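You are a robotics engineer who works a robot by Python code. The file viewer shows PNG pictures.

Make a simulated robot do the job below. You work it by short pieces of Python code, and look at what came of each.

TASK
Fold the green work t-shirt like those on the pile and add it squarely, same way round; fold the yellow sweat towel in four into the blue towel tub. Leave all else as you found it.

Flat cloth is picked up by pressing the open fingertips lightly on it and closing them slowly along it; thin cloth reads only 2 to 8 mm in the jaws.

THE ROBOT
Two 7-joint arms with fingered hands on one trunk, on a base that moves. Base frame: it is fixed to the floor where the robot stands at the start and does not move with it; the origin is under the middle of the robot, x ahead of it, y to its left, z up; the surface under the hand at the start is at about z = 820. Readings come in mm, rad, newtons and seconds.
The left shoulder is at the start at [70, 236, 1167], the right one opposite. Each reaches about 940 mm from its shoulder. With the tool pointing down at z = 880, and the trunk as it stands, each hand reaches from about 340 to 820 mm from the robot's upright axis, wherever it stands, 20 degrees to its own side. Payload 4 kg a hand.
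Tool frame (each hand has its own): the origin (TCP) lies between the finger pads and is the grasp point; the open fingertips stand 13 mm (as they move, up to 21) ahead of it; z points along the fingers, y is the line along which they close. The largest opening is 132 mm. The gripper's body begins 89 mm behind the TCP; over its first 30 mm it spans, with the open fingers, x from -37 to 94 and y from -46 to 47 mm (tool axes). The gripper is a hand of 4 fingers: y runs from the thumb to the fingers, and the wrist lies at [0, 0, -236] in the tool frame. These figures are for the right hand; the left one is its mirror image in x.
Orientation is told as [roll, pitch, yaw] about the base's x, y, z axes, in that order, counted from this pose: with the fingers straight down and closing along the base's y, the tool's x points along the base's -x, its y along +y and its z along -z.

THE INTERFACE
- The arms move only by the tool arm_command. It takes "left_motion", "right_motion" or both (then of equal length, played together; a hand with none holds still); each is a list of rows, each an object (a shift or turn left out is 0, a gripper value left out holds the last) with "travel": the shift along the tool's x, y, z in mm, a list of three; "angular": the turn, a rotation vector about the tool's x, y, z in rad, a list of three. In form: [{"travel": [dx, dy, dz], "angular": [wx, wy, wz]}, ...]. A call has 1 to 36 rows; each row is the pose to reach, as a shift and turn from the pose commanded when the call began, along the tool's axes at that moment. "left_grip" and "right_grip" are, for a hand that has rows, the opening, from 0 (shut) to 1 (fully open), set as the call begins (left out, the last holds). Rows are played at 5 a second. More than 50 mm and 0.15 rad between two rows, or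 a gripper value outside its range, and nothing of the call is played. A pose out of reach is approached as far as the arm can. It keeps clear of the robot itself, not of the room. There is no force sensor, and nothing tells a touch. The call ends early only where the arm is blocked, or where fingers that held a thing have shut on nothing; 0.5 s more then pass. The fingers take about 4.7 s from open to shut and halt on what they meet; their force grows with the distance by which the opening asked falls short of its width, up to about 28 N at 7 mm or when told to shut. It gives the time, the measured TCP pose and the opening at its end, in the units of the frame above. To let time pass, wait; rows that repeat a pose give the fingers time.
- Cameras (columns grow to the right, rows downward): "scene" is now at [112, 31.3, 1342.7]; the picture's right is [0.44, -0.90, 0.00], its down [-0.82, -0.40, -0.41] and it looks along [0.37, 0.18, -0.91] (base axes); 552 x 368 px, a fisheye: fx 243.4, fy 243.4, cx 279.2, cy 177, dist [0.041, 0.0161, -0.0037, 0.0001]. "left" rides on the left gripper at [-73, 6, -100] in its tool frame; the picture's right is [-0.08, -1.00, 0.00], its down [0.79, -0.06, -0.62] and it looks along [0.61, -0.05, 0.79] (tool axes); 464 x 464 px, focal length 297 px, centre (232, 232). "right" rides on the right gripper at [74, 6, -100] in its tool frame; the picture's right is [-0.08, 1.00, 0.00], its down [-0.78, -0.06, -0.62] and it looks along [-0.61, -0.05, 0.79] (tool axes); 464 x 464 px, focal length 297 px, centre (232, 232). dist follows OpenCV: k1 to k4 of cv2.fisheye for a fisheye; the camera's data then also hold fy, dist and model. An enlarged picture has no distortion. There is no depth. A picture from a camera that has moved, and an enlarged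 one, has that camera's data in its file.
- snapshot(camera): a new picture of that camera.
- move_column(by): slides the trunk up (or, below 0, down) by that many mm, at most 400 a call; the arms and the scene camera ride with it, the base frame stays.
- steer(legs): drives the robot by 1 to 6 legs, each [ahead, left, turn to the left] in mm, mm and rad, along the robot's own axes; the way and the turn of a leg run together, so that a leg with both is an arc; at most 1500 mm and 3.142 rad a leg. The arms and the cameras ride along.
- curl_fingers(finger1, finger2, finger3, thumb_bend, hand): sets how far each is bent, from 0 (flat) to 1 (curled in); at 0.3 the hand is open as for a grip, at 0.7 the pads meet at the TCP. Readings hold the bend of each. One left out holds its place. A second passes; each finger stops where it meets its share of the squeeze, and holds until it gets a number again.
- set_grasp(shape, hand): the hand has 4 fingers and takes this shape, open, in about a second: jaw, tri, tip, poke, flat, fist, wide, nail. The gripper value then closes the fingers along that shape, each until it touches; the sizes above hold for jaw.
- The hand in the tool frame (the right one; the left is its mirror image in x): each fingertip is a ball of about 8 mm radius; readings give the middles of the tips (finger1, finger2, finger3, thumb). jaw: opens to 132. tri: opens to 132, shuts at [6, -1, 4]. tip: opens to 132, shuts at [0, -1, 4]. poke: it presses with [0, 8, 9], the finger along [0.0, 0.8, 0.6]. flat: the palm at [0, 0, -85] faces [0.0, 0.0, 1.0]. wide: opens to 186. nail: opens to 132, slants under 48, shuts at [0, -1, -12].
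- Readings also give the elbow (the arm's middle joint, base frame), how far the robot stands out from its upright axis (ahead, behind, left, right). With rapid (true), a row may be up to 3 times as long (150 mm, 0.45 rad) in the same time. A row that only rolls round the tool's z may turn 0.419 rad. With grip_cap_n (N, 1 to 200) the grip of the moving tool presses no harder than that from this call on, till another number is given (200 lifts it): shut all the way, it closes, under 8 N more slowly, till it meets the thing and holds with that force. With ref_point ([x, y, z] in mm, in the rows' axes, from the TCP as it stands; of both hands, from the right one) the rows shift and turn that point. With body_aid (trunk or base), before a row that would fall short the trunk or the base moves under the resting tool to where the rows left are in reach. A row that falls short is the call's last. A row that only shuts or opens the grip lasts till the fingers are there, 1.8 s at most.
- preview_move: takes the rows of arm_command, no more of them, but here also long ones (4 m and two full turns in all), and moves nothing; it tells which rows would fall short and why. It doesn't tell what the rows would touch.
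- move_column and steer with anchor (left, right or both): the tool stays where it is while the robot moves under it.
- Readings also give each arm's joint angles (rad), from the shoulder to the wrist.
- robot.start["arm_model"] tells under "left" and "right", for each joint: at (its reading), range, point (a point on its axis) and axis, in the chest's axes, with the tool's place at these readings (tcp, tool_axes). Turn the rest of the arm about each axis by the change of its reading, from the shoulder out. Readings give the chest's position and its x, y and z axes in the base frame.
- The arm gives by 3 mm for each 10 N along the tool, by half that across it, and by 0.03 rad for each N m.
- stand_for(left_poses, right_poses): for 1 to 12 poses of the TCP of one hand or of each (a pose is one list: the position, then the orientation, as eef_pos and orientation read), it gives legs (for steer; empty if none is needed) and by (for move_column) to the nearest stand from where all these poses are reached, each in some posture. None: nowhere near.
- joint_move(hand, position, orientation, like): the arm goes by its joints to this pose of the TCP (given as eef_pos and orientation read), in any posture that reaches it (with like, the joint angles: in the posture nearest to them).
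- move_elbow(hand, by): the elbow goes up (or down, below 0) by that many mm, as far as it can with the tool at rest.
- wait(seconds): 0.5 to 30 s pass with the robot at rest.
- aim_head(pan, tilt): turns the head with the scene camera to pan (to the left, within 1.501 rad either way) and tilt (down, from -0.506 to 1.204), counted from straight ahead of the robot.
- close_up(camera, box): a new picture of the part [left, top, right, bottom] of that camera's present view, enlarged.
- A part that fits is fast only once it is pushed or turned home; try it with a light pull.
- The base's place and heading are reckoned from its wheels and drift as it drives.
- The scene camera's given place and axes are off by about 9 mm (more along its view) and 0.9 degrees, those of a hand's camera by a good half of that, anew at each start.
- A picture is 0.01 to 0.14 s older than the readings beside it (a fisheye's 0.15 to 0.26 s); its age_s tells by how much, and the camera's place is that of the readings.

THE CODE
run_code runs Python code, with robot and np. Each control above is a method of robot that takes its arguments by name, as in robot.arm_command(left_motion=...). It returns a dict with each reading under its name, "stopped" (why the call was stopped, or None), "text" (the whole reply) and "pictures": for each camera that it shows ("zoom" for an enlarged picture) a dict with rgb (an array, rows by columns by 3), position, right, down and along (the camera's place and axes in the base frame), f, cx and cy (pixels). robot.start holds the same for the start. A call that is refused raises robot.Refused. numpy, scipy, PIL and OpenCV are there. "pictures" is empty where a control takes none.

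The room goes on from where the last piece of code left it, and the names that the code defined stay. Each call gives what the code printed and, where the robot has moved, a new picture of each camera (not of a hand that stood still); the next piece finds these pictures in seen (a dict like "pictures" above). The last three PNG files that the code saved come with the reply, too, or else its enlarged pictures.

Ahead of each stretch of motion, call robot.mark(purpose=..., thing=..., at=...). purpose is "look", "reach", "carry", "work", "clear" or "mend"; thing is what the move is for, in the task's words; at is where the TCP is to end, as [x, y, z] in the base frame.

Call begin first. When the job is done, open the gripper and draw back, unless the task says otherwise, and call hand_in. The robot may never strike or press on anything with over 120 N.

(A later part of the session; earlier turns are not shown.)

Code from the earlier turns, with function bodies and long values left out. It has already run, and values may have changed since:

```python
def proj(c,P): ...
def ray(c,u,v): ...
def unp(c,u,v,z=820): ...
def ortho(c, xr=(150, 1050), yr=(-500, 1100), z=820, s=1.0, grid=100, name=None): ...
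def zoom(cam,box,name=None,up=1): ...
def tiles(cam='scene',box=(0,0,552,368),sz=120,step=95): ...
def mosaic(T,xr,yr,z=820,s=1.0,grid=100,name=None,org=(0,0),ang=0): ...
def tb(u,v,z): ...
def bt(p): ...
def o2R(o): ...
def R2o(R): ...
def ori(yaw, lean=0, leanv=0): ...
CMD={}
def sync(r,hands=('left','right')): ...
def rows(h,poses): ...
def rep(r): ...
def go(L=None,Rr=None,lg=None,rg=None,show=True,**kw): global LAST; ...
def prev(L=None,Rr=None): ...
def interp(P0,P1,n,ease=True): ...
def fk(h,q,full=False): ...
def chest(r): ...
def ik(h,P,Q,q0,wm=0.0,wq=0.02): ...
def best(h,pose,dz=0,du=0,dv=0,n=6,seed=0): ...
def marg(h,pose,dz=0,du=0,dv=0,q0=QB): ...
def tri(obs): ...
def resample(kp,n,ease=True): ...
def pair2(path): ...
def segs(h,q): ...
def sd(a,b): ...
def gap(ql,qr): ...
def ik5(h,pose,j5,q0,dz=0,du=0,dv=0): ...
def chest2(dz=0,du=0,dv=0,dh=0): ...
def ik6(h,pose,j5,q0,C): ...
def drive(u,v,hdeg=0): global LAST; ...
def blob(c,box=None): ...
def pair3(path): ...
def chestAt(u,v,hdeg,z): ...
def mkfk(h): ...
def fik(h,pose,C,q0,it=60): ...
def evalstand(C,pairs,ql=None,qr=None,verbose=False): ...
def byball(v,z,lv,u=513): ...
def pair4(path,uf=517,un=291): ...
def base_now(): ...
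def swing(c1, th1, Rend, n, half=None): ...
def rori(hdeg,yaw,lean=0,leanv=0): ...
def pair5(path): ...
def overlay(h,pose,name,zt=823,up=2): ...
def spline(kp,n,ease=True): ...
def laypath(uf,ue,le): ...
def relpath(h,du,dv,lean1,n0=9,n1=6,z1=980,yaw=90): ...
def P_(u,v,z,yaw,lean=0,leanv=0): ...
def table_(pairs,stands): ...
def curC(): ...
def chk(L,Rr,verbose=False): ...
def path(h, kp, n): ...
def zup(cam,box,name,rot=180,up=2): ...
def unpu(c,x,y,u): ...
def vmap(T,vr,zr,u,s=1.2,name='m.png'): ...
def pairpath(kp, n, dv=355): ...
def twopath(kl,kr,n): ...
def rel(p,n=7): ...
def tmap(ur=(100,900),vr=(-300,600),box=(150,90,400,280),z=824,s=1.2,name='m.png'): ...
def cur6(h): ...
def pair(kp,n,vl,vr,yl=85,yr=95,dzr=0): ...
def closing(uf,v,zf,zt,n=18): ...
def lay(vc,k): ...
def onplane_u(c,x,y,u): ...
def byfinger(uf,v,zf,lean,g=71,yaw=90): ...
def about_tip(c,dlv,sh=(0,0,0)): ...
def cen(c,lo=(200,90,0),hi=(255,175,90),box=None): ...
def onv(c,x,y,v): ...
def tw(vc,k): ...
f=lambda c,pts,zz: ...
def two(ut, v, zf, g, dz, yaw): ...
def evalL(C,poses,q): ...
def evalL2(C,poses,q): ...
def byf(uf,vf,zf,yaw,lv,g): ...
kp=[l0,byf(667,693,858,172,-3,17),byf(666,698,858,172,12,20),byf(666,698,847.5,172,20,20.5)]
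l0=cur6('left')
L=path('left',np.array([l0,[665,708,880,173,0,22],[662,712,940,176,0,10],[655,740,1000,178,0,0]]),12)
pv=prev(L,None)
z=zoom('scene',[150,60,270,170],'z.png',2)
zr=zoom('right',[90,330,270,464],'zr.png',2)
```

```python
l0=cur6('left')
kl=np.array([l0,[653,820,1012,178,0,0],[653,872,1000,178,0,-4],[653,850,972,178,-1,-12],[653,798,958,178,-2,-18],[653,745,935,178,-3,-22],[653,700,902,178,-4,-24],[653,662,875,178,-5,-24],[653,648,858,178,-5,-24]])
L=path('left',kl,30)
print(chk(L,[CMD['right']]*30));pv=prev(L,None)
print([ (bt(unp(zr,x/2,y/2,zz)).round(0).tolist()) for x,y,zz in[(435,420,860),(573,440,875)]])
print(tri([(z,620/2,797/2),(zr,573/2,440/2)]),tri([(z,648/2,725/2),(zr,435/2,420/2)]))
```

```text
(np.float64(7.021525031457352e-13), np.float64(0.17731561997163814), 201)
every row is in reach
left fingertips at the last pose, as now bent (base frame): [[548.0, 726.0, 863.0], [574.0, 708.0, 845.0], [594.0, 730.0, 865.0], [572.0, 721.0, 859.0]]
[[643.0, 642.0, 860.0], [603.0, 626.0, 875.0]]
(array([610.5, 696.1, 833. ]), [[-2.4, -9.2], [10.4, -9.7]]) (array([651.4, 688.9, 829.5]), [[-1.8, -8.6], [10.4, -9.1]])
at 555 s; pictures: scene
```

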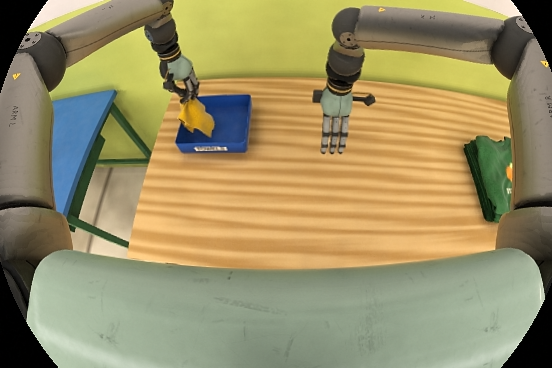

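```python
robot.mark(purpose='carry',thing='yellow sweat towel into the blue towel tub',at=tb(655,626,858).tolist())
l0=cur6('left')
kl=np.array([l0,[650,770,1055,178,-1,0],[648,835,1066,178,-2,0],[648,885,1040,178,-2,-3],[650,862,1000,178,-2,-10],[652,798,980,178,-2,-15],[654,740,952,178,-2,-16],[655,690,920,178,-2,-14],[655,648,888,178,-2,-8],[655,626,862,178,-2,0]])
L=path('left',kl,36)
print(chk(L,[CMD['right']]*36));pv=prev(L,None)
if 'every row' in pv['text']: r=go(L,None)
z=zoom('scene',[165,70,275,170],'z.png',2)
```

```text
(np.float64(4.66512015077227e-13), np.float64(0.20228285355838738), 275)
every row is in reach
left fingertips at the last pose, as now bent (base frame): [[553.0, 706.0, 864.0], [578.0, 682.0, 855.0], [599.0, 709.0, 864.0], [576.0, 699.0, 862.0]]
t 563.1 stopped None
left uvz [653.4 625.5 862.8] err [-1.6 -0.5  0.8] rot [ 0.001  0.002 -0.   ] w 0.0 bend [0.78, 0.64, 0.78, 0.7]
   tips [[-23.3, -10.4, -2.7], [0.0, 17.5, 8.6], [23.1, -10.7, -0.6], [-0.2, 0.1, 0.6]] j [1.536, 0.251, -2.07, 0.976, -1.094, 0.22, 0.782]
right uvz [538.8 330.2 965.9] err [-1.2  0.2  0.9] rot [-0.    -0.007 -0.004] w 131.1 bend [0.3, 0.29, 0.3, 0.31]
   tips [[22.3, 74.3, 5.0], [0.1, 74.3, 6.2], [-23.2, 74.2, 4.0], [0.3, -74.9, 2.5]] j [1.806, 0.408, -2.039, 1.639, -1.182, 0.182, -0.372]
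at 563 s; pictures: scene, left, z.png
```

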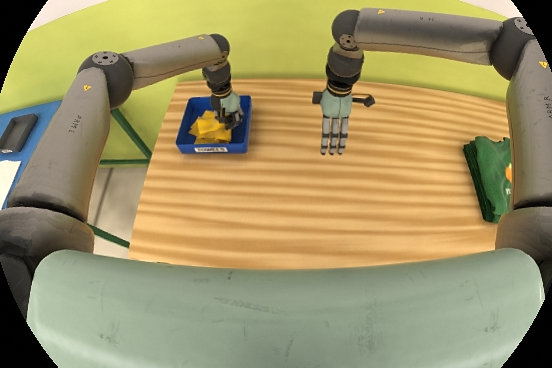

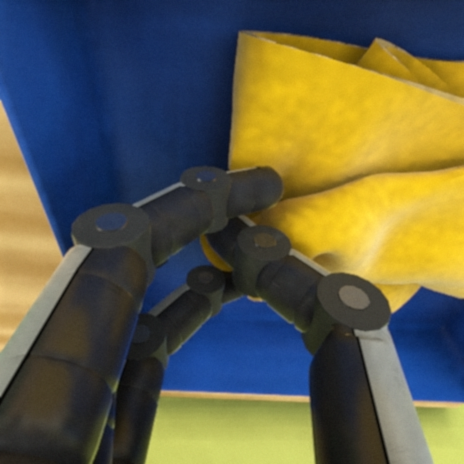

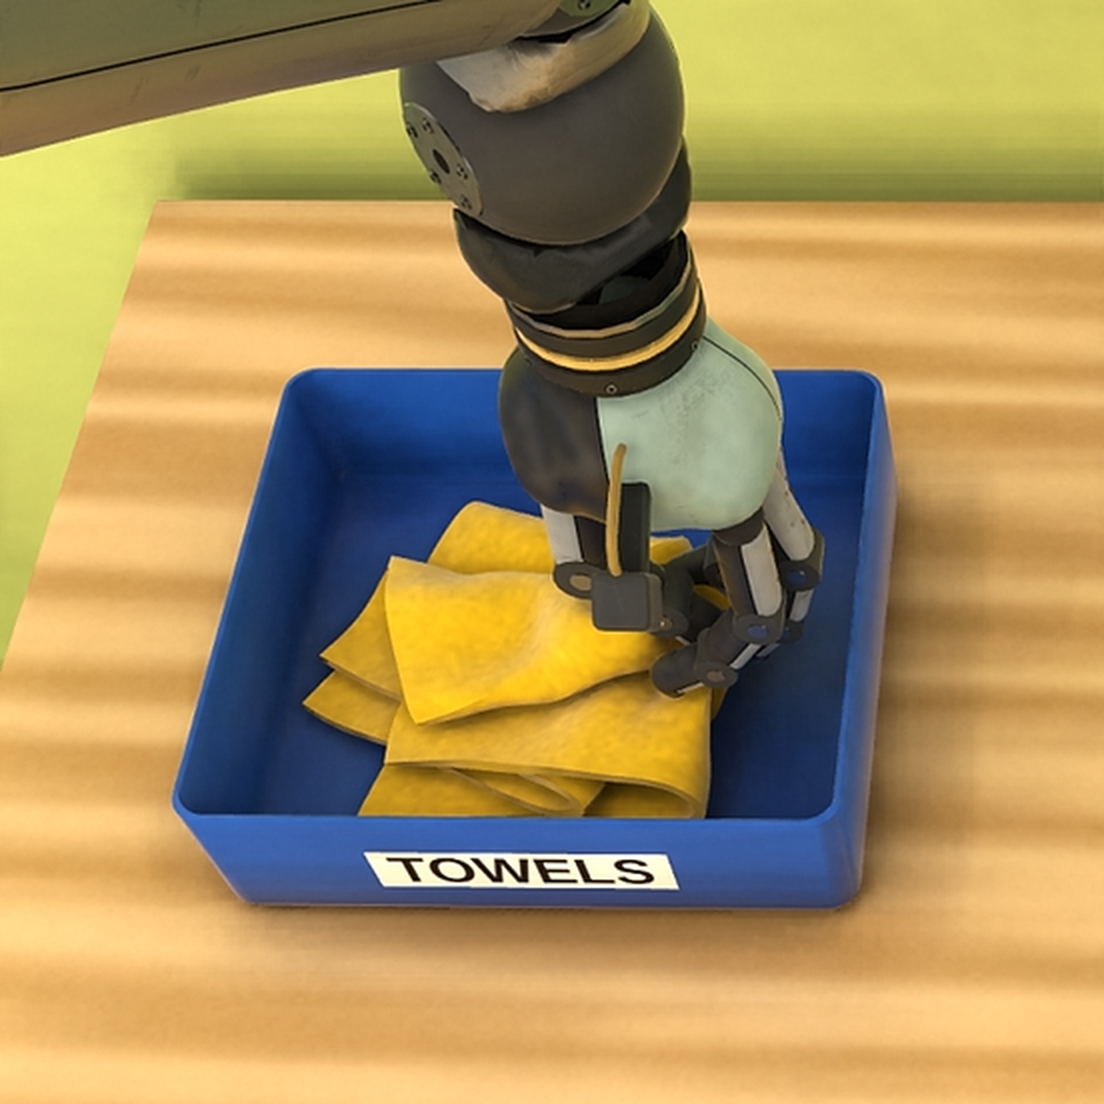

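```python
robot.mark(purpose='mend',thing='yellow sweat towel: take it out to refold it',at=tb(420,470,1030).tolist())
l0=cur6('left');r0=cur6('right')
kl=[l0,[652,640,930,178,-2,0],[640,660,1020,178,-2,0],[590,640,1062,178,0,0],[480,540,1062,178,0,0],[420,470,1025,178,0,0]]
kr=[r0,[510,290,965,90,0,0],[480,250,965,90,0,0],[450,215,965,90,0,0],[425,190,965,90,0,0],[410,180,965,90,0,0]]
L,Rr=twopath(kl,kr,22)
print(chk(L,Rr));pv=prev(L,Rr)
if 'every row' in pv['text']: r=go(L,Rr)
z=zoom('scene',[220,110,350,240],'z.png',2)
zr=zoom('right',[120,280,330,464],'zr.png',2)
```

```text
(np.float64(5.589843554021382e-13), np.float64(0.294018824227422), 290)
every row is in reach
left fingertips at the last pose, as now bent (base frame): [[337.0, 523.0, 1028.0], [362.0, 498.0, 1018.0], [383.0, 528.0, 1027.0], [361.0, 515.0, 1025.0]]
right fingertips at the last pose, as now bent (base frame): [[314.0, 195.0, 961.0], [311.0, 218.0, 960.0], [309.0, 240.0, 961.0], [459.0, 235.0, 963.0]]
t 568.7 stopped None
left uvz [ 418.8  469.8 1025.5] err [-1.2 -0.2  0.5] rot [-0.005 -0.001 -0.001] w 0.0 bend [0.78, 0.64, 0.78, 0.7]
   tips [[-23.3, -10.4, -2.7], [0.0, 17.5, 8.6], [23.1, -10.7, -0.6], [-0.9, 1.5, 0.7]] j [1.953, 0.218, -1.922, 1.974, -1.18, 0.236, 1.723]
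right uvz [408.8 179.1 965.4] err [-1.2 -0.9  0.4] rot [ 0.002 -0.005 -0.004] w 131.1 bend [0.3, 0.29, 0.3, 0.31]
   tips [[22.3, 74.3, 5.0], [0.1, 74.3, 6.2], [-23.2, 74.2, 4.0], [0.3, -74.9, 2.5]] j [1.929, 0.965, -2.152, 2.168, -1.222, 0.003, -0.442]
at 570 s; pictures: scene, right, left, z.png, zr.png
```

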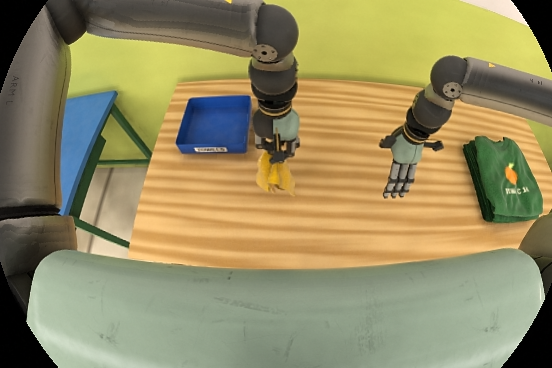

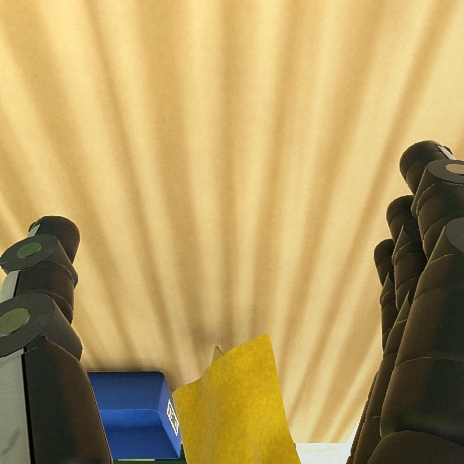

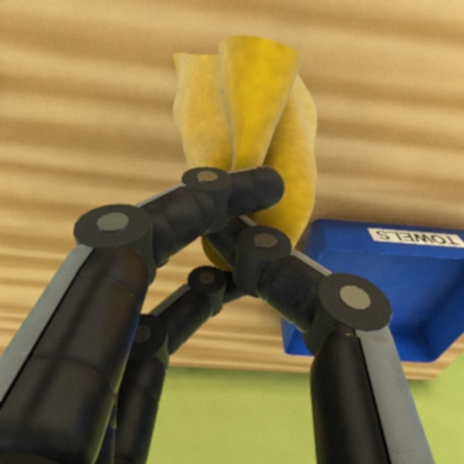

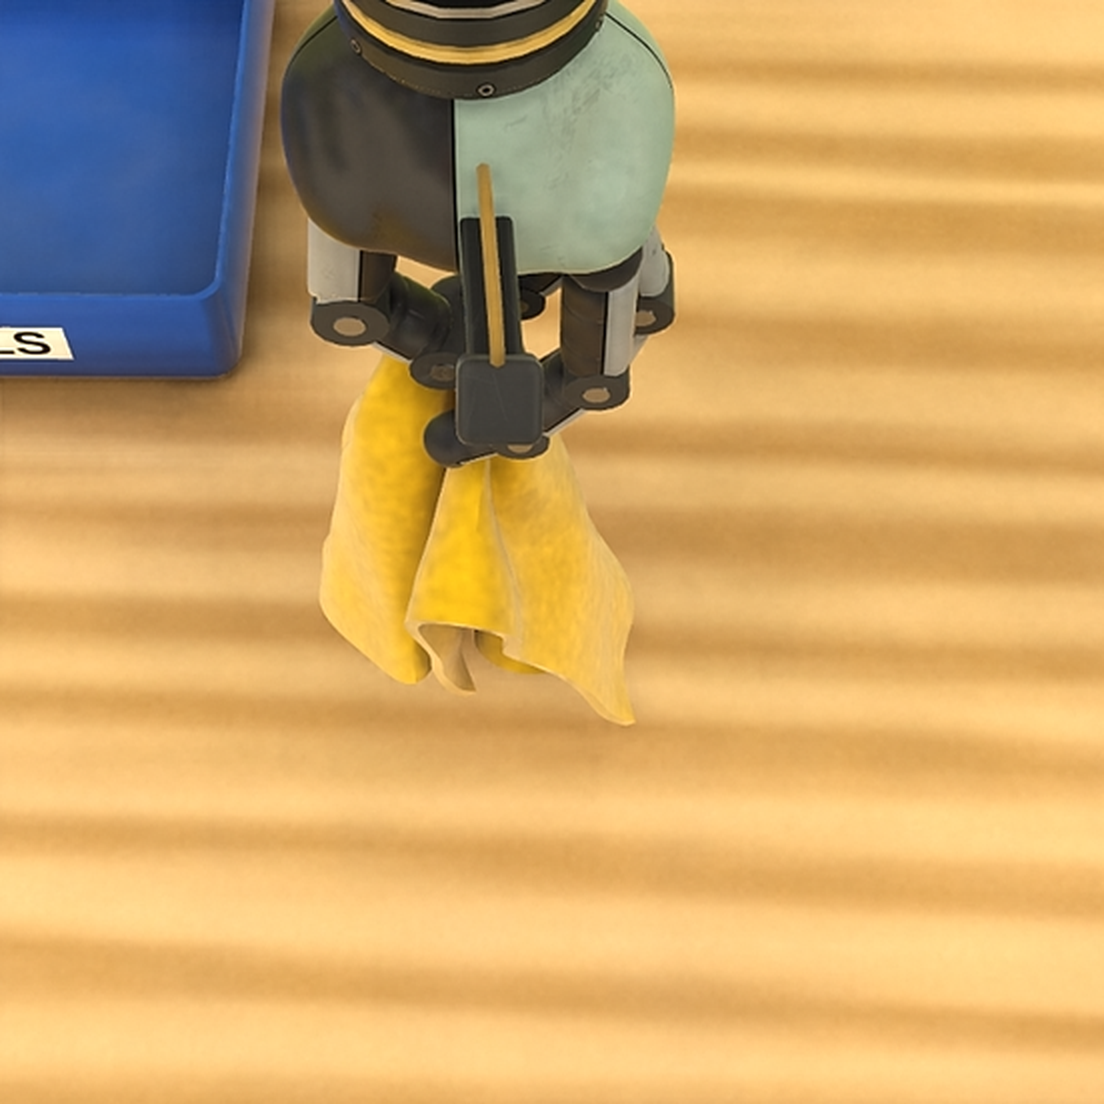

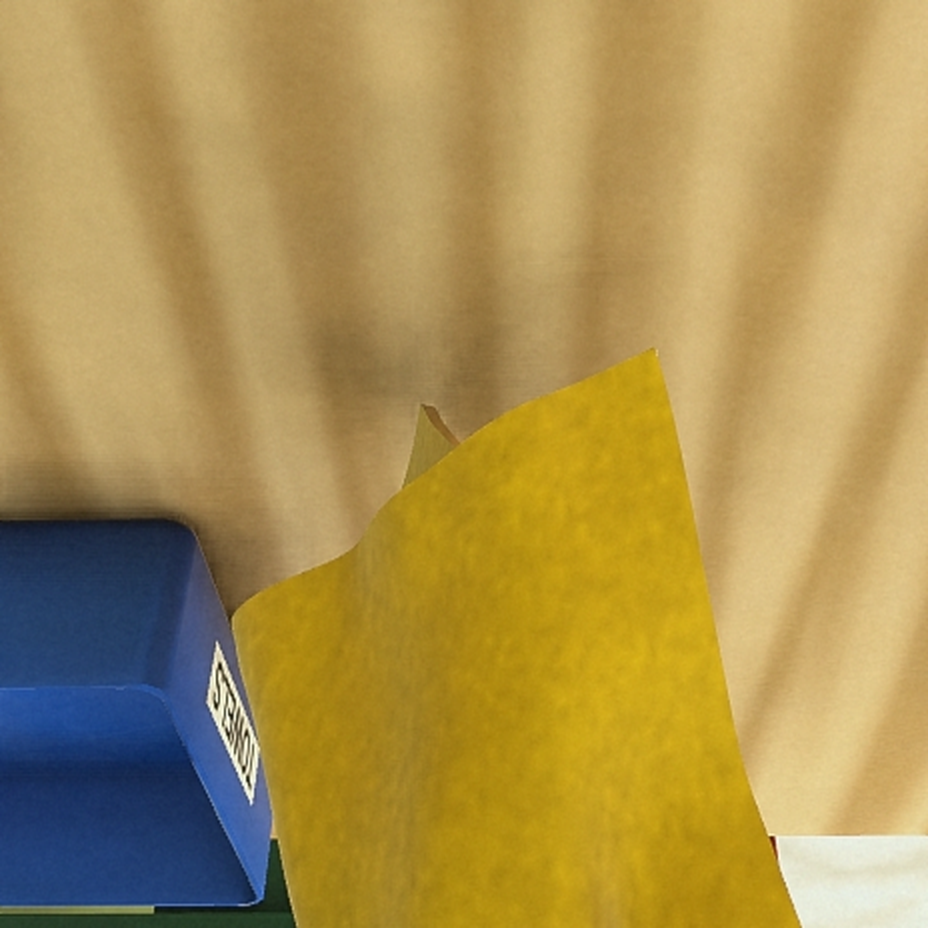

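```python
robot.mark(purpose='mend',thing='yellow sweat towel: spread it on the table',at=tb(430,480,868).tolist())
l0=cur6('left')
L=path('left',np.array([l0,[422,478,985,178,0,0],[428,500,955,178,0,0],[432,500,915,178,0,0],[435,480,868,178,0,0]]),12)
pv=prev(L,None)
if 'every row' in pv['text']: r=go(L,None)
z=zoom('scene',[220,110,350,240],'z.png',2)
zr=zoom('right',[120,280,330,464],'zr.png',2)
```

```text
every row is in reach
left fingertips at the last pose, as now bent (base frame): [[351.0, 535.0, 871.0], [377.0, 510.0, 861.0], [397.0, 540.0, 870.0], [375.0, 526.0, 868.0]]
t 573.3 stopped None
left uvz [433.7 479.6 868.6] err [-1.3 -0.4  0.6] rot [ 0.002 -0.005 -0.001] w 0.0 bend [0.78, 0.64, 0.78, 0.7]
   tips [[-23.3, -10.4, -2.7], [0.0, 17.5, 8.6], [23.1, -10.7, -0.6], [-0.9, 1.5, 0.7]] j [1.677, 0.143, -2.142, 1.78, -1.007, -0.016, 1.588]
right uvz [408.5 179.9 965.4] err [-1.5 -0.1  0.4] rot [ 0.002 -0.005 -0.004] w 131.1 bend [0.3, 0.29, 0.3, 0.31]
   tips [[22.3, 74.3, 5.0], [0.1, 74.3, 6.2], [-23.2, 74.2, 4.0], [0.3, -74.9, 2.5]] j [1.929, 0.963, -2.15, 2.169, -1.223, 0.005, -0.438]
at 573 s; pictures: scene, left, z.png, zr.png
```

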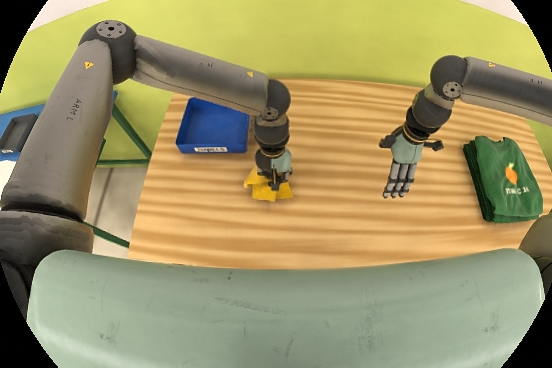

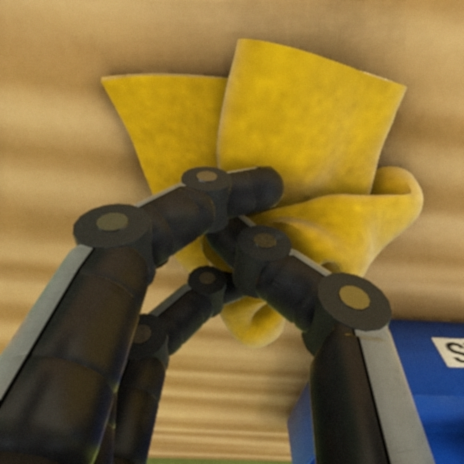

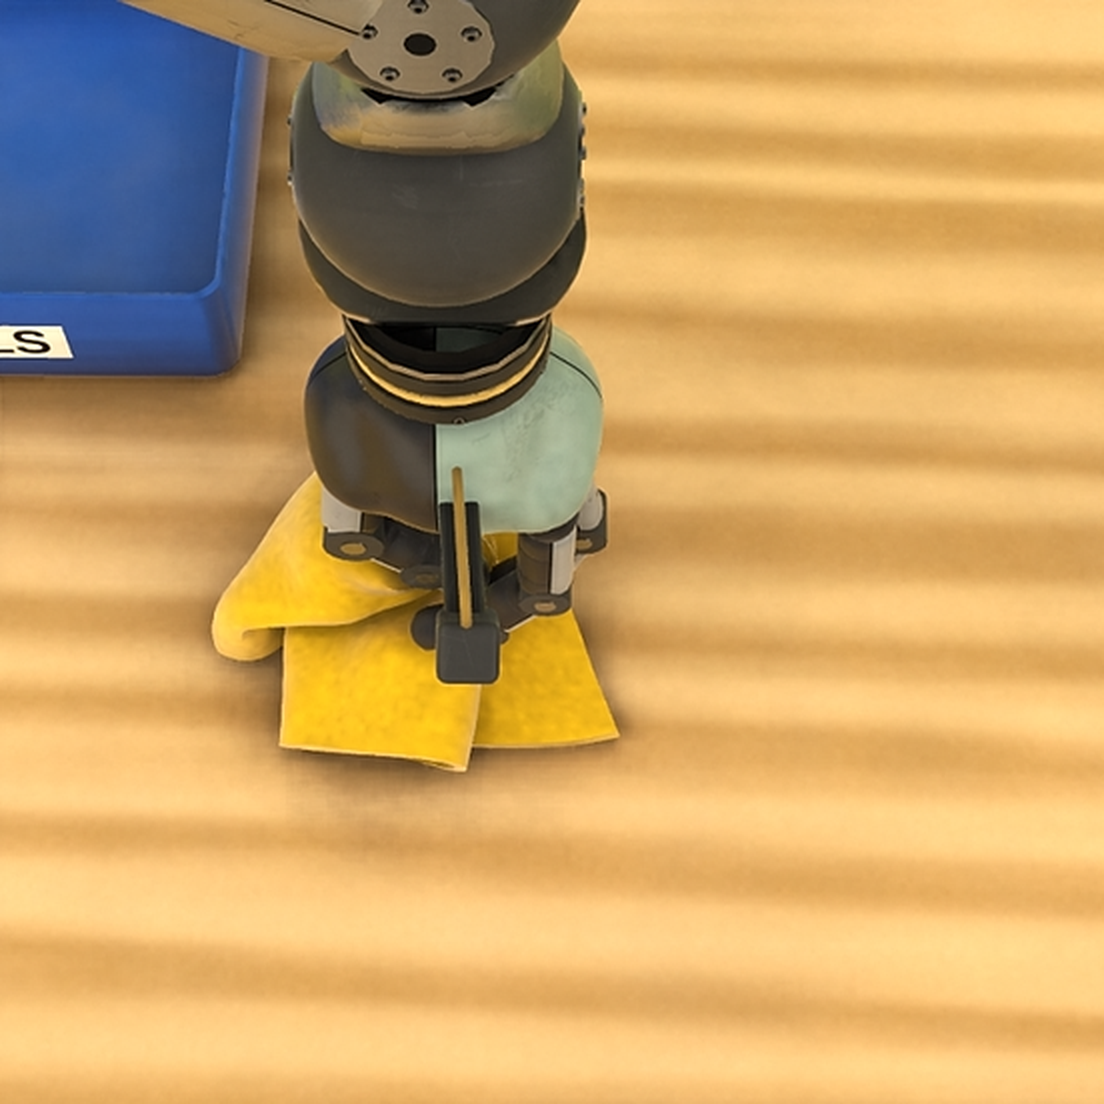

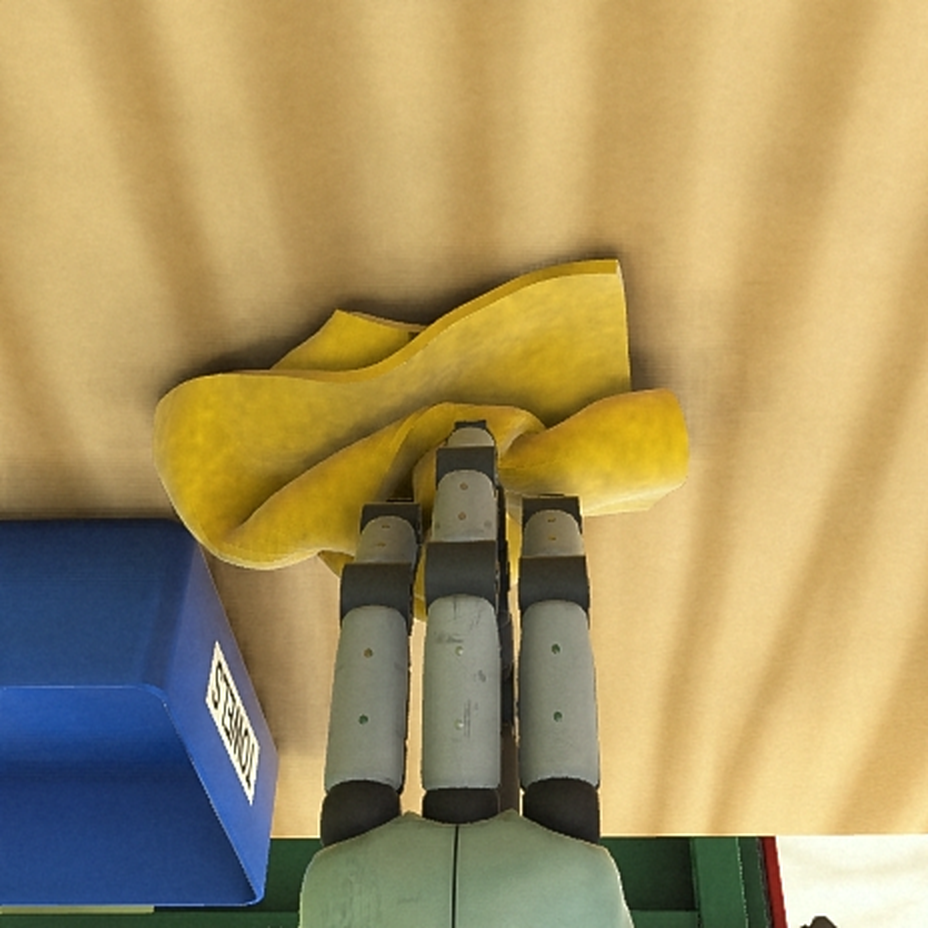

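```python
robot.mark(purpose='clear',thing='yellow sweat towel',at=tb(400,660,965).tolist())
l0=cur6('left')
L=path('left',np.array([l0,[435,482,876,178,0,0]]),6)+path('left',np.array([[435,482,876,178,0,0],[432,495,925,172,0,0],[420,570,960,135,0,0],[405,660,965,92,0,0]]),15)
pv=prev(L,None)
if 'every row' in pv['text']: r=go(L,None,lg=0.32)
z=zoom('scene',[225,125,335,235],'z.png',2)
zl=zoom('left',[100,130,380,410],'zl.png',2)
```

```text
every row is in reach
left fingertips at the last pose, as now bent (base frame): [[330.0, 726.0, 968.0], [307.0, 700.0, 957.0], [338.0, 681.0, 967.0], [323.0, 702.0, 965.0]]
t 578.5 stopped None
left uvz [403.3 659.6 965.7] err [-1.7 -0.4  0.7] rot [-0.003 -0.    -0.002] w 42.7 bend [0.57, 0.57, 0.57, 0.57]
   tips [[-23.4, 29.0, 5.3], [0.0, 29.9, 5.0], [22.2, 28.1, 4.9], [-0.9, -31.2, 4.6]] j [1.951, 0.723, -2.18, 2.229, -1.122, 0.016, -0.094]
right uvz [408.8 180.5 965.9] err [-1.2  0.5  0.9] rot [-0.    -0.005 -0.004] w 131.1 bend [0.3, 0.29, 0.3, 0.31]
   tips [[22.3, 74.3, 5.0], [0.1, 74.3, 6.2], [-23.2, 74.2, 4.0], [0.3, -74.9, 2.5]] j [1.929, 0.963, -2.15, 2.168, -1.222, 0.005, -0.44]
at 579 s; pictures: scene, left, z.png, zl.png
```

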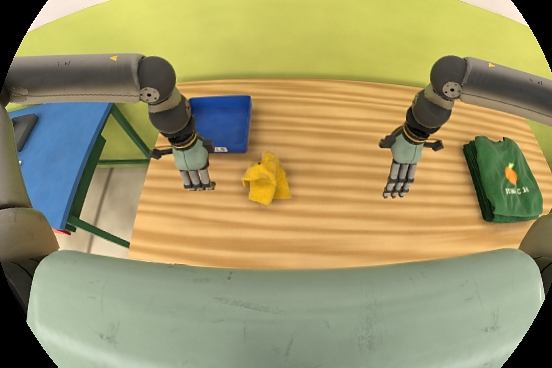

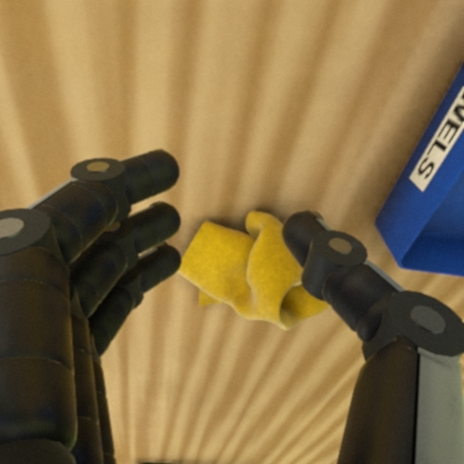

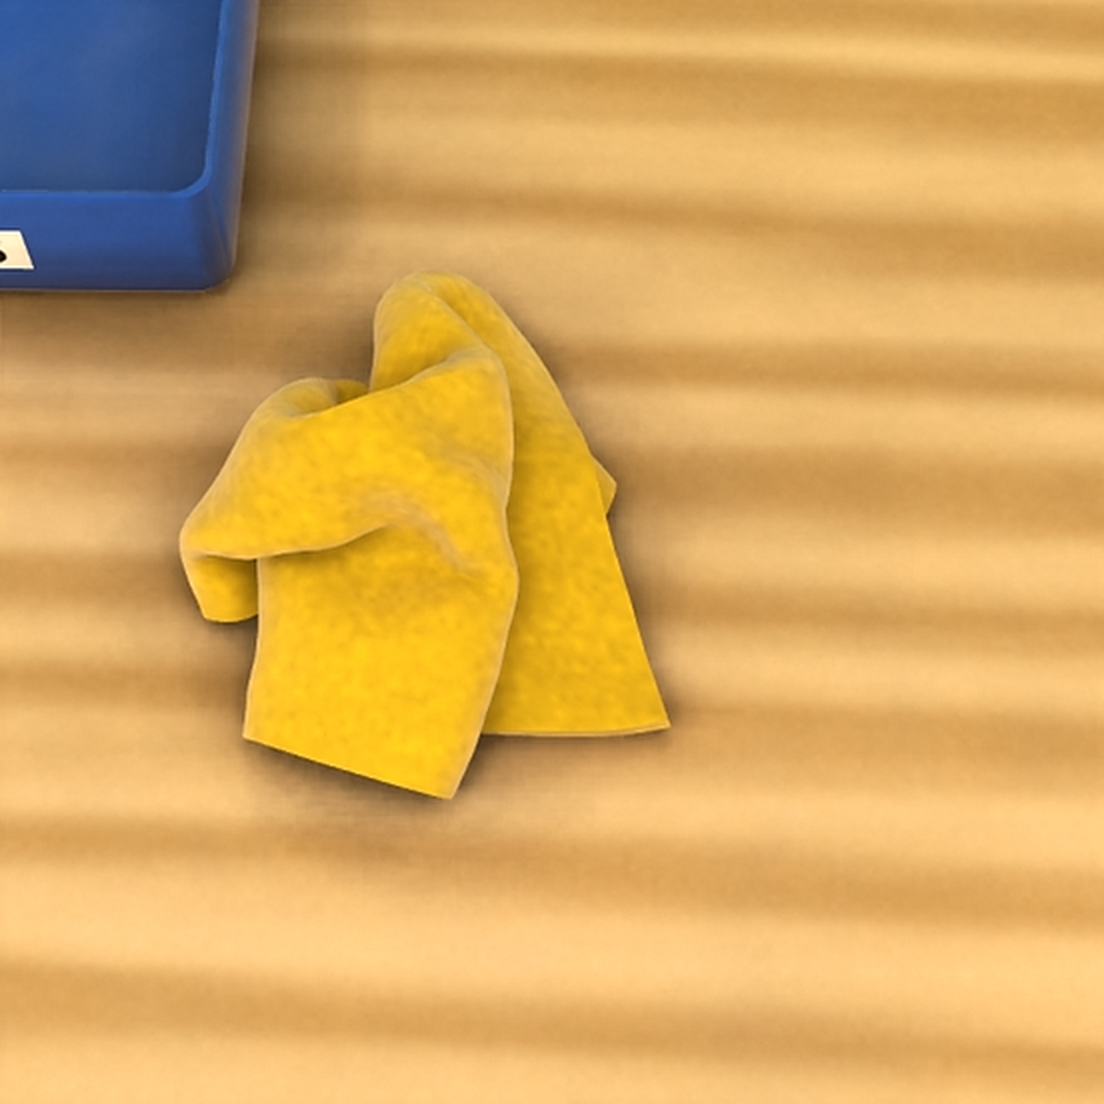

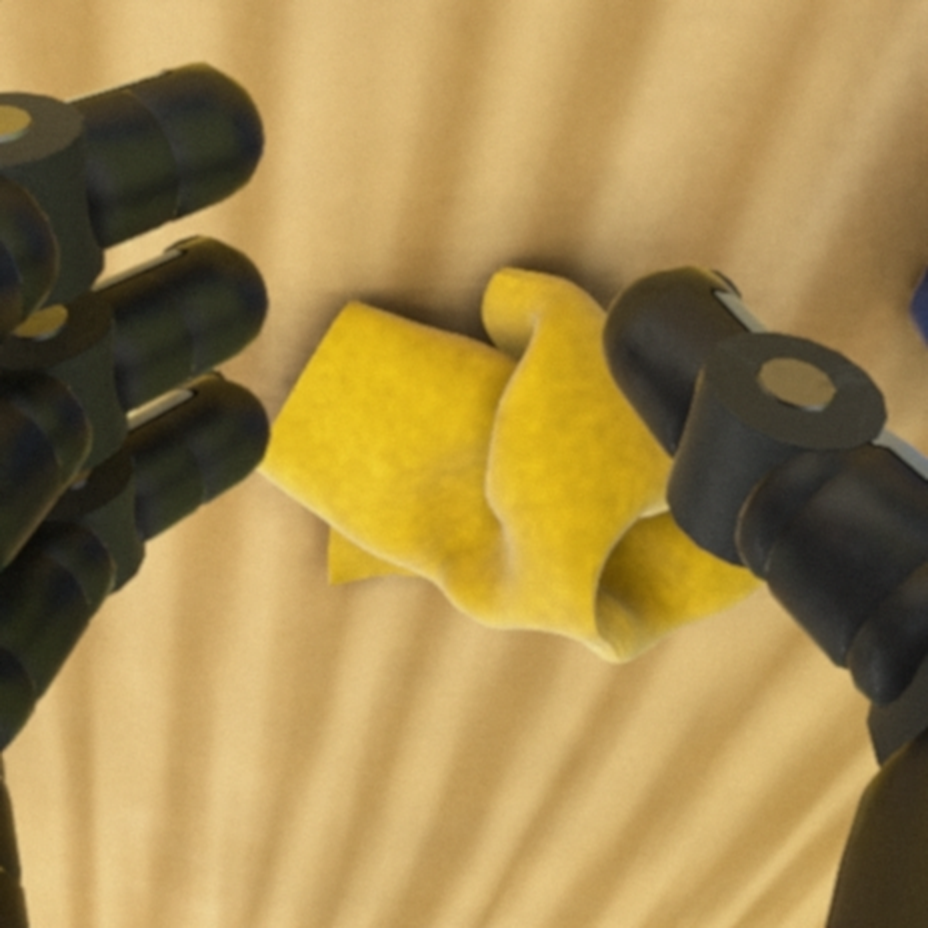

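```python
zr=zoom('right',[150,300,300,440],'zr.png',2)
print('scene',[bt(unp(z,x/2,y/2,825)).round(0)[:2].tolist() for x,y in[(669,725),(570,735),(485,734),(635,620),(607,520),(615,485)]])
print('lobe',[bt(unp(z,x/2,y/2,845)).round(0)[:2].tolist() for x,y in[(452,797),(245,737),(490,700),(517,585)]])
print('left',bt(unp(zl,330/2,585/2,825)).round(0))
```

```text
scene [[381.0, 422.0], [379.0, 452.0], [380.0, 478.0], [417.0, 431.0], [452.0, 439.0], [464.0, 436.0]]
lobe [[352.0, 487.0], [372.0, 548.0], [382.0, 476.0], [420.0, 467.0]]
left [389. 419. 825.]
at 579 s; pictures: zr.png
```

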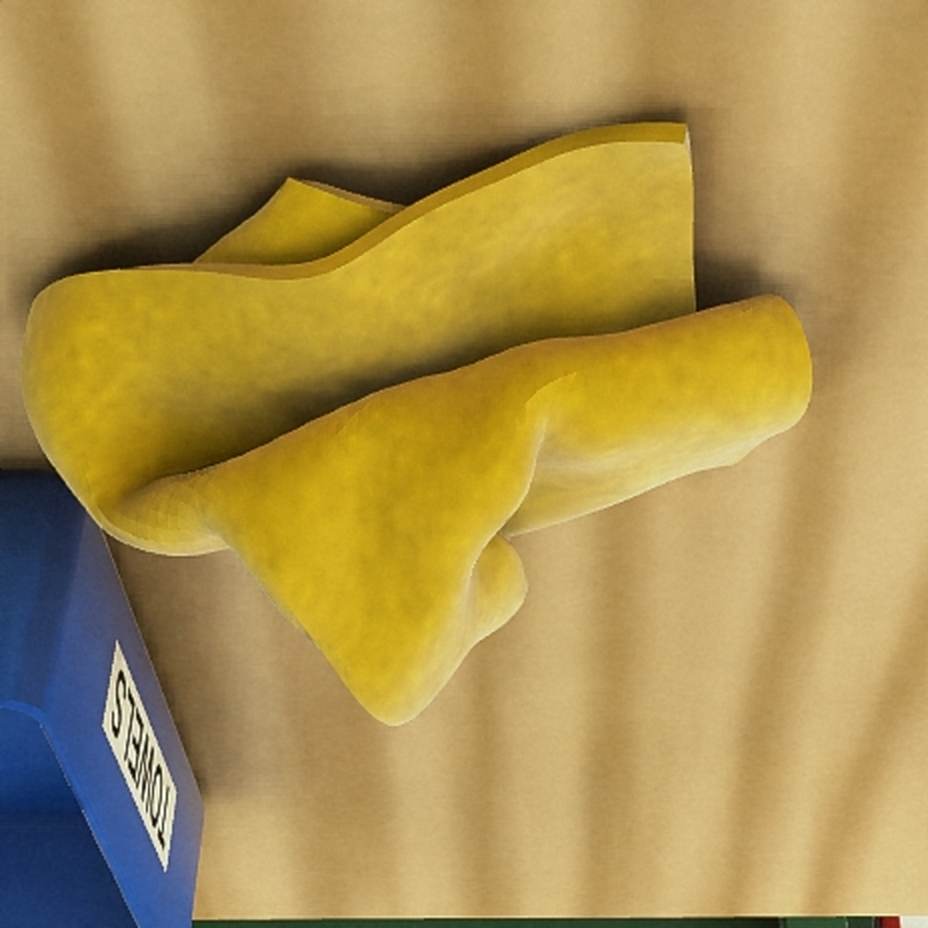

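```python
c0=bt(unp(zr,688/2,136/2,826));print(c0)
robot.mark(purpose='reach',thing='corner of the yellow sweat towel',at=tb(392,435,833).tolist())
r0=cur6('right')
Rr=path('right',np.array([r0,[400,300,945,105,0,0],[392,405,905,130,0,0],[392,434,866,135,0,0],[392,435,834,135,0,0]]),19)
print(chk([CMD['left']]*19,Rr));pv=prev(None,Rr)
if 'every row' in pv['text']: r=go(None,Rr,rg=0.27)
z=zoom('scene',[225,125,335,235],'z.png',2)
```

```text
[391.2592997 440.6624758 826.       ]
(np.float64(7.723822439702454e-13), np.float64(0.3028289768325685), 225)
every row is in reach
right fingertips at the last pose, as now bent (base frame): [[310.0, 405.0, 830.0], [292.0, 419.0, 829.0], [274.0, 434.0, 829.0], [384.0, 536.0, 832.0]]
t 583.5 stopped None
left uvz [403.2 660.5 965.5] err [-1.8  0.5  0.5] rot [-0.004 -0.     0.   ] w 42.7 bend [0.57, 0.57, 0.57, 0.57]
   tips [[-23.4, 29.0, 5.3], [0.0, 29.9, 5.0], [22.2, 28.1, 4.9], [-0.9, -31.2, 4.6]] j [1.951, 0.723, -2.18, 2.229, -1.122, 0.016, -0.093]
right uvz [391.  435.  834.8] err [-1.   0.   0.8] rot [ 0.    -0.006  0.003] w 35.7 bend [0.6, 0.59, 0.59, 0.59]
   tips [[23.2, 25.4, 4.9], [0.4, 25.8, 5.3], [-23.2, 25.5, 5.1], [0.6, -27.8, 3.3]] j [1.578, 0.155, -2.143, 1.847, -1.014, -0.15, -0.731]
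at 584 s; pictures: scene, right, z.png
```

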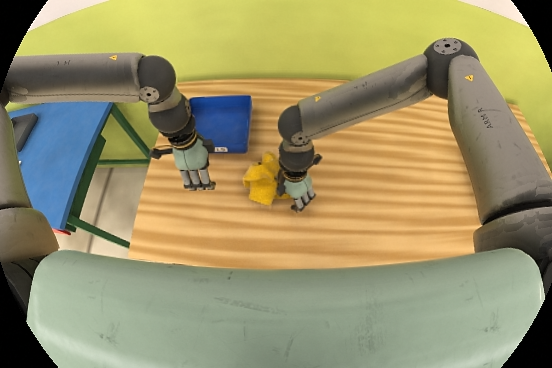

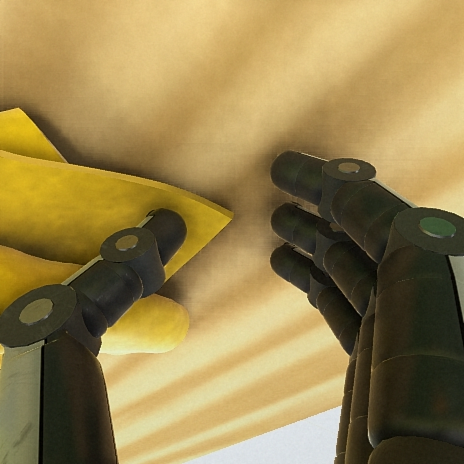

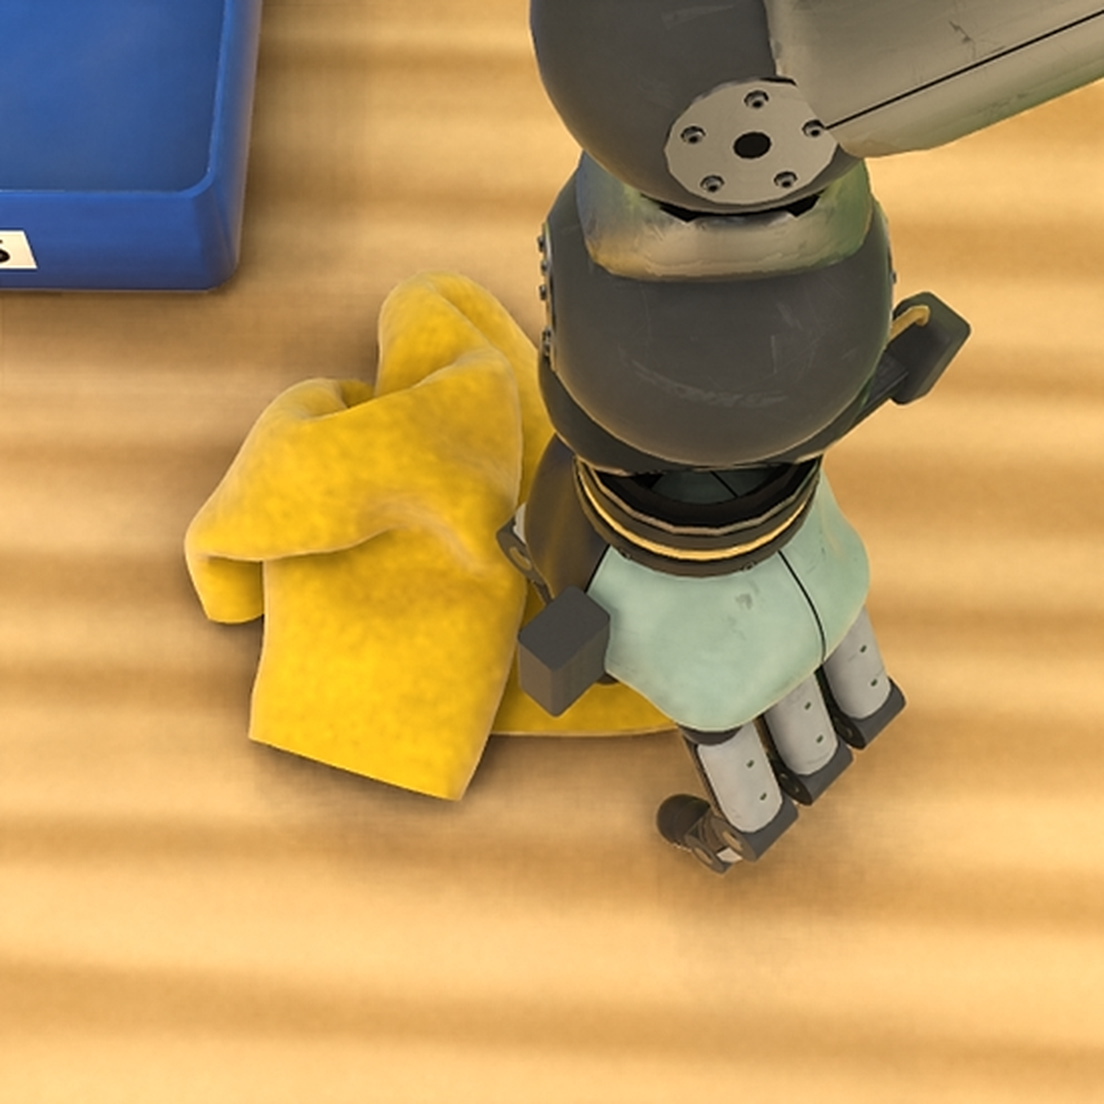

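```python
robot.mark(purpose='mend',thing='yellow sweat towel: hang it by a corner',at=tb(420,400,1200).tolist())
Rr=[]
for i in range(1,10):
    d=min(11,max(0,(i-1)*2.0));Rr.append(P_(392+d*0.707,435+d*0.707,833,135))
r=go(None,Rr,rg=0)
r0=cur6('right')
Rr=path('right',np.array([r0,[405,445,900,130,0,0],[415,440,1030,115,0,0],[420,420,1140,100,0,0],[420,400,1215,92,0,0]]),16)
print(chk([CMD['left']]*16,Rr));pv=prev(None,Rr)
zq=zoom('right',[130,130,330,330],'zq.png',1.5)
```

```text
t 585.8 stopped None
left uvz [403.2 660.6 965.4] err [-1.8  0.6  0.4] rot [-0.004 -0.     0.   ] w 42.7 bend [0.57, 0.57, 0.57, 0.57]
   tips [[-23.4, 29.0, 5.3], [0.0, 29.9, 5.0], [22.2, 28.1, 4.9], [-0.9, -31.2, 4.6]] j [1.95, 0.723, -2.18, 2.229, -1.122, 0.016, -0.093]
right uvz [399.  443.1 834.3] err [-0.8  0.3  1.3] rot [ 0.001 -0.006  0.003] w 0.0 bend [0.75, 0.71, 0.75, 0.71]
   tips [[21.8, -3.5, 3.1], [0.2, 3.9, 5.4], [-22.3, -4.0, 3.4], [0.8, -7.2, 1.4]] j [1.574, 0.136, -2.136, 1.808, -1.016, -0.134, -0.744]
(np.float64(5.275618778425663e-13), np.float64(0.30141023360087615), 215)
every row is in reach
right fingertips at the last pose, as now bent (base frame): [[386.0, 425.0, 1218.0], [361.0, 445.0, 1209.0], [379.0, 471.0, 1218.0], [371.0, 447.0, 1215.0]]
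at 586 s; pictures: scene, right, zq.png
```

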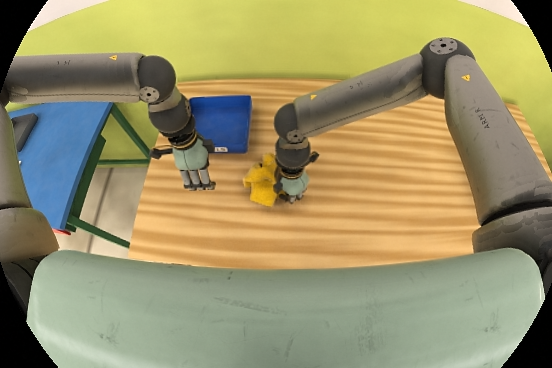

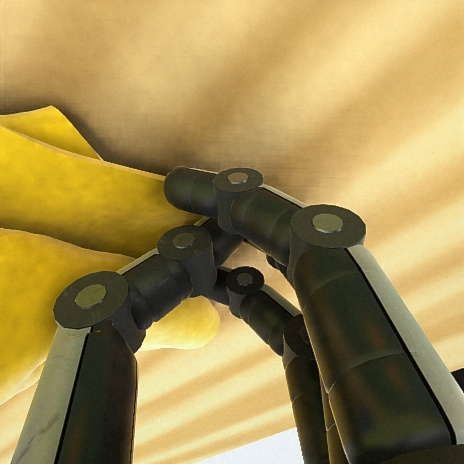

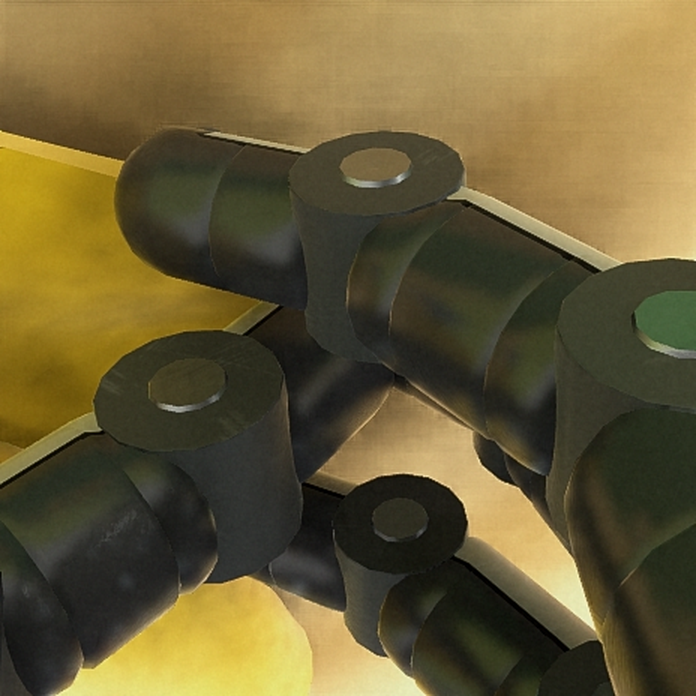

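```python
r0=cur6('right')
Rr=path('right',np.array([r0,[405,445,895,130,0,0]]),5)
r=go(None,Rr)
zl=zoom('left',[130,180,380,430],'zl.png',2)
```

```text
t 587.6 stopped None
left uvz [403.3 660.4 965.5] err [-1.7  0.4  0.5] rot [-0.004 -0.     0.   ] w 42.7 bend [0.57, 0.57, 0.57, 0.57]
   tips [[-23.4, 29.0, 5.3], [0.0, 29.9, 5.0], [22.2, 28.1, 4.9], [-0.9, -31.2, 4.6]] j [1.951, 0.723, -2.178, 2.229, -1.122, 0.016, -0.093]
right uvz [404.  444.6 895.7] err [-1.  -0.4  0.7] rot [-0.004 -0.003  0.002] w 0.0 bend [0.72, 0.69, 0.72, 0.77]
   tips [[23.6, 3.1, 3.8], [-0.4, 8.6, 7.0], [-23.1, 2.4, 5.1], [0.8, -6.7, 3.9]] j [1.674, 0.171, -2.039, 1.89, -1.115, -0.045, -0.606]
at 588 s; pictures: scene, right, zl.png
```

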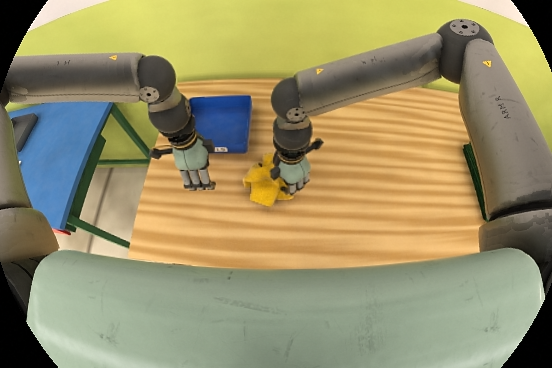

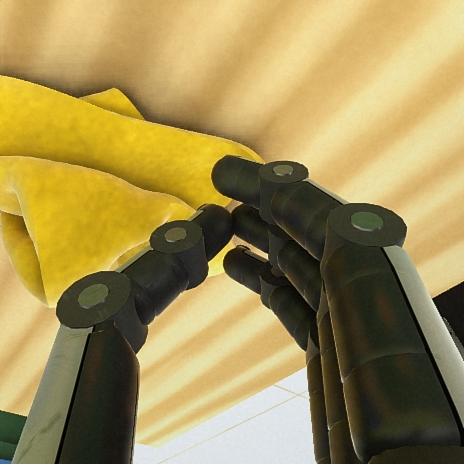

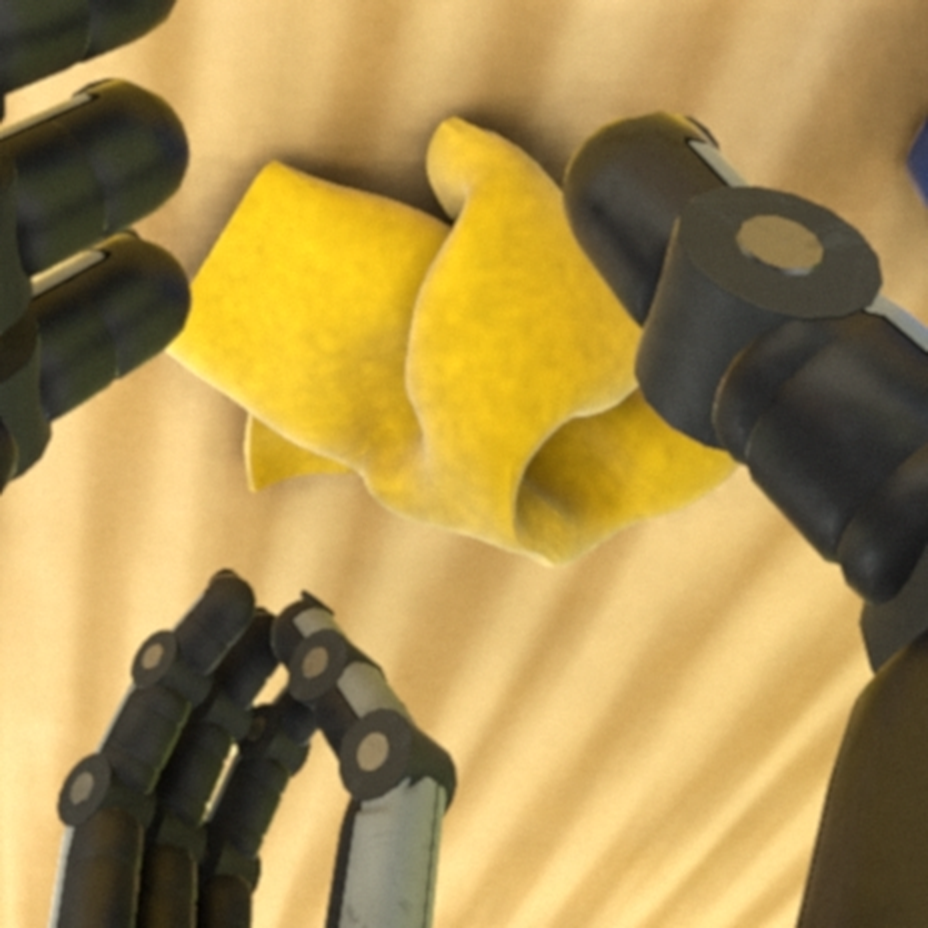

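```python
z=zoom('scene',[225,125,335,235],'z.png',2)
cr=seen['right']
print('left',bt(unp(zl,252/2,491/2,826)).round(0))
print('right edge',f(cr,[(265,160),(200,131),(150,121)],828),'lobe edge',f(cr,[(195,207),(130,178),(60,161)],848))
```

```text
left [387. 409. 826.]
right edge [[386.0, 435.0], [428.0, 443.0], [453.0, 454.0]] lobe edge [[408.0, 476.0], [448.0, 481.0], [482.0, 493.0]]
at 590 s; pictures: z.png
```

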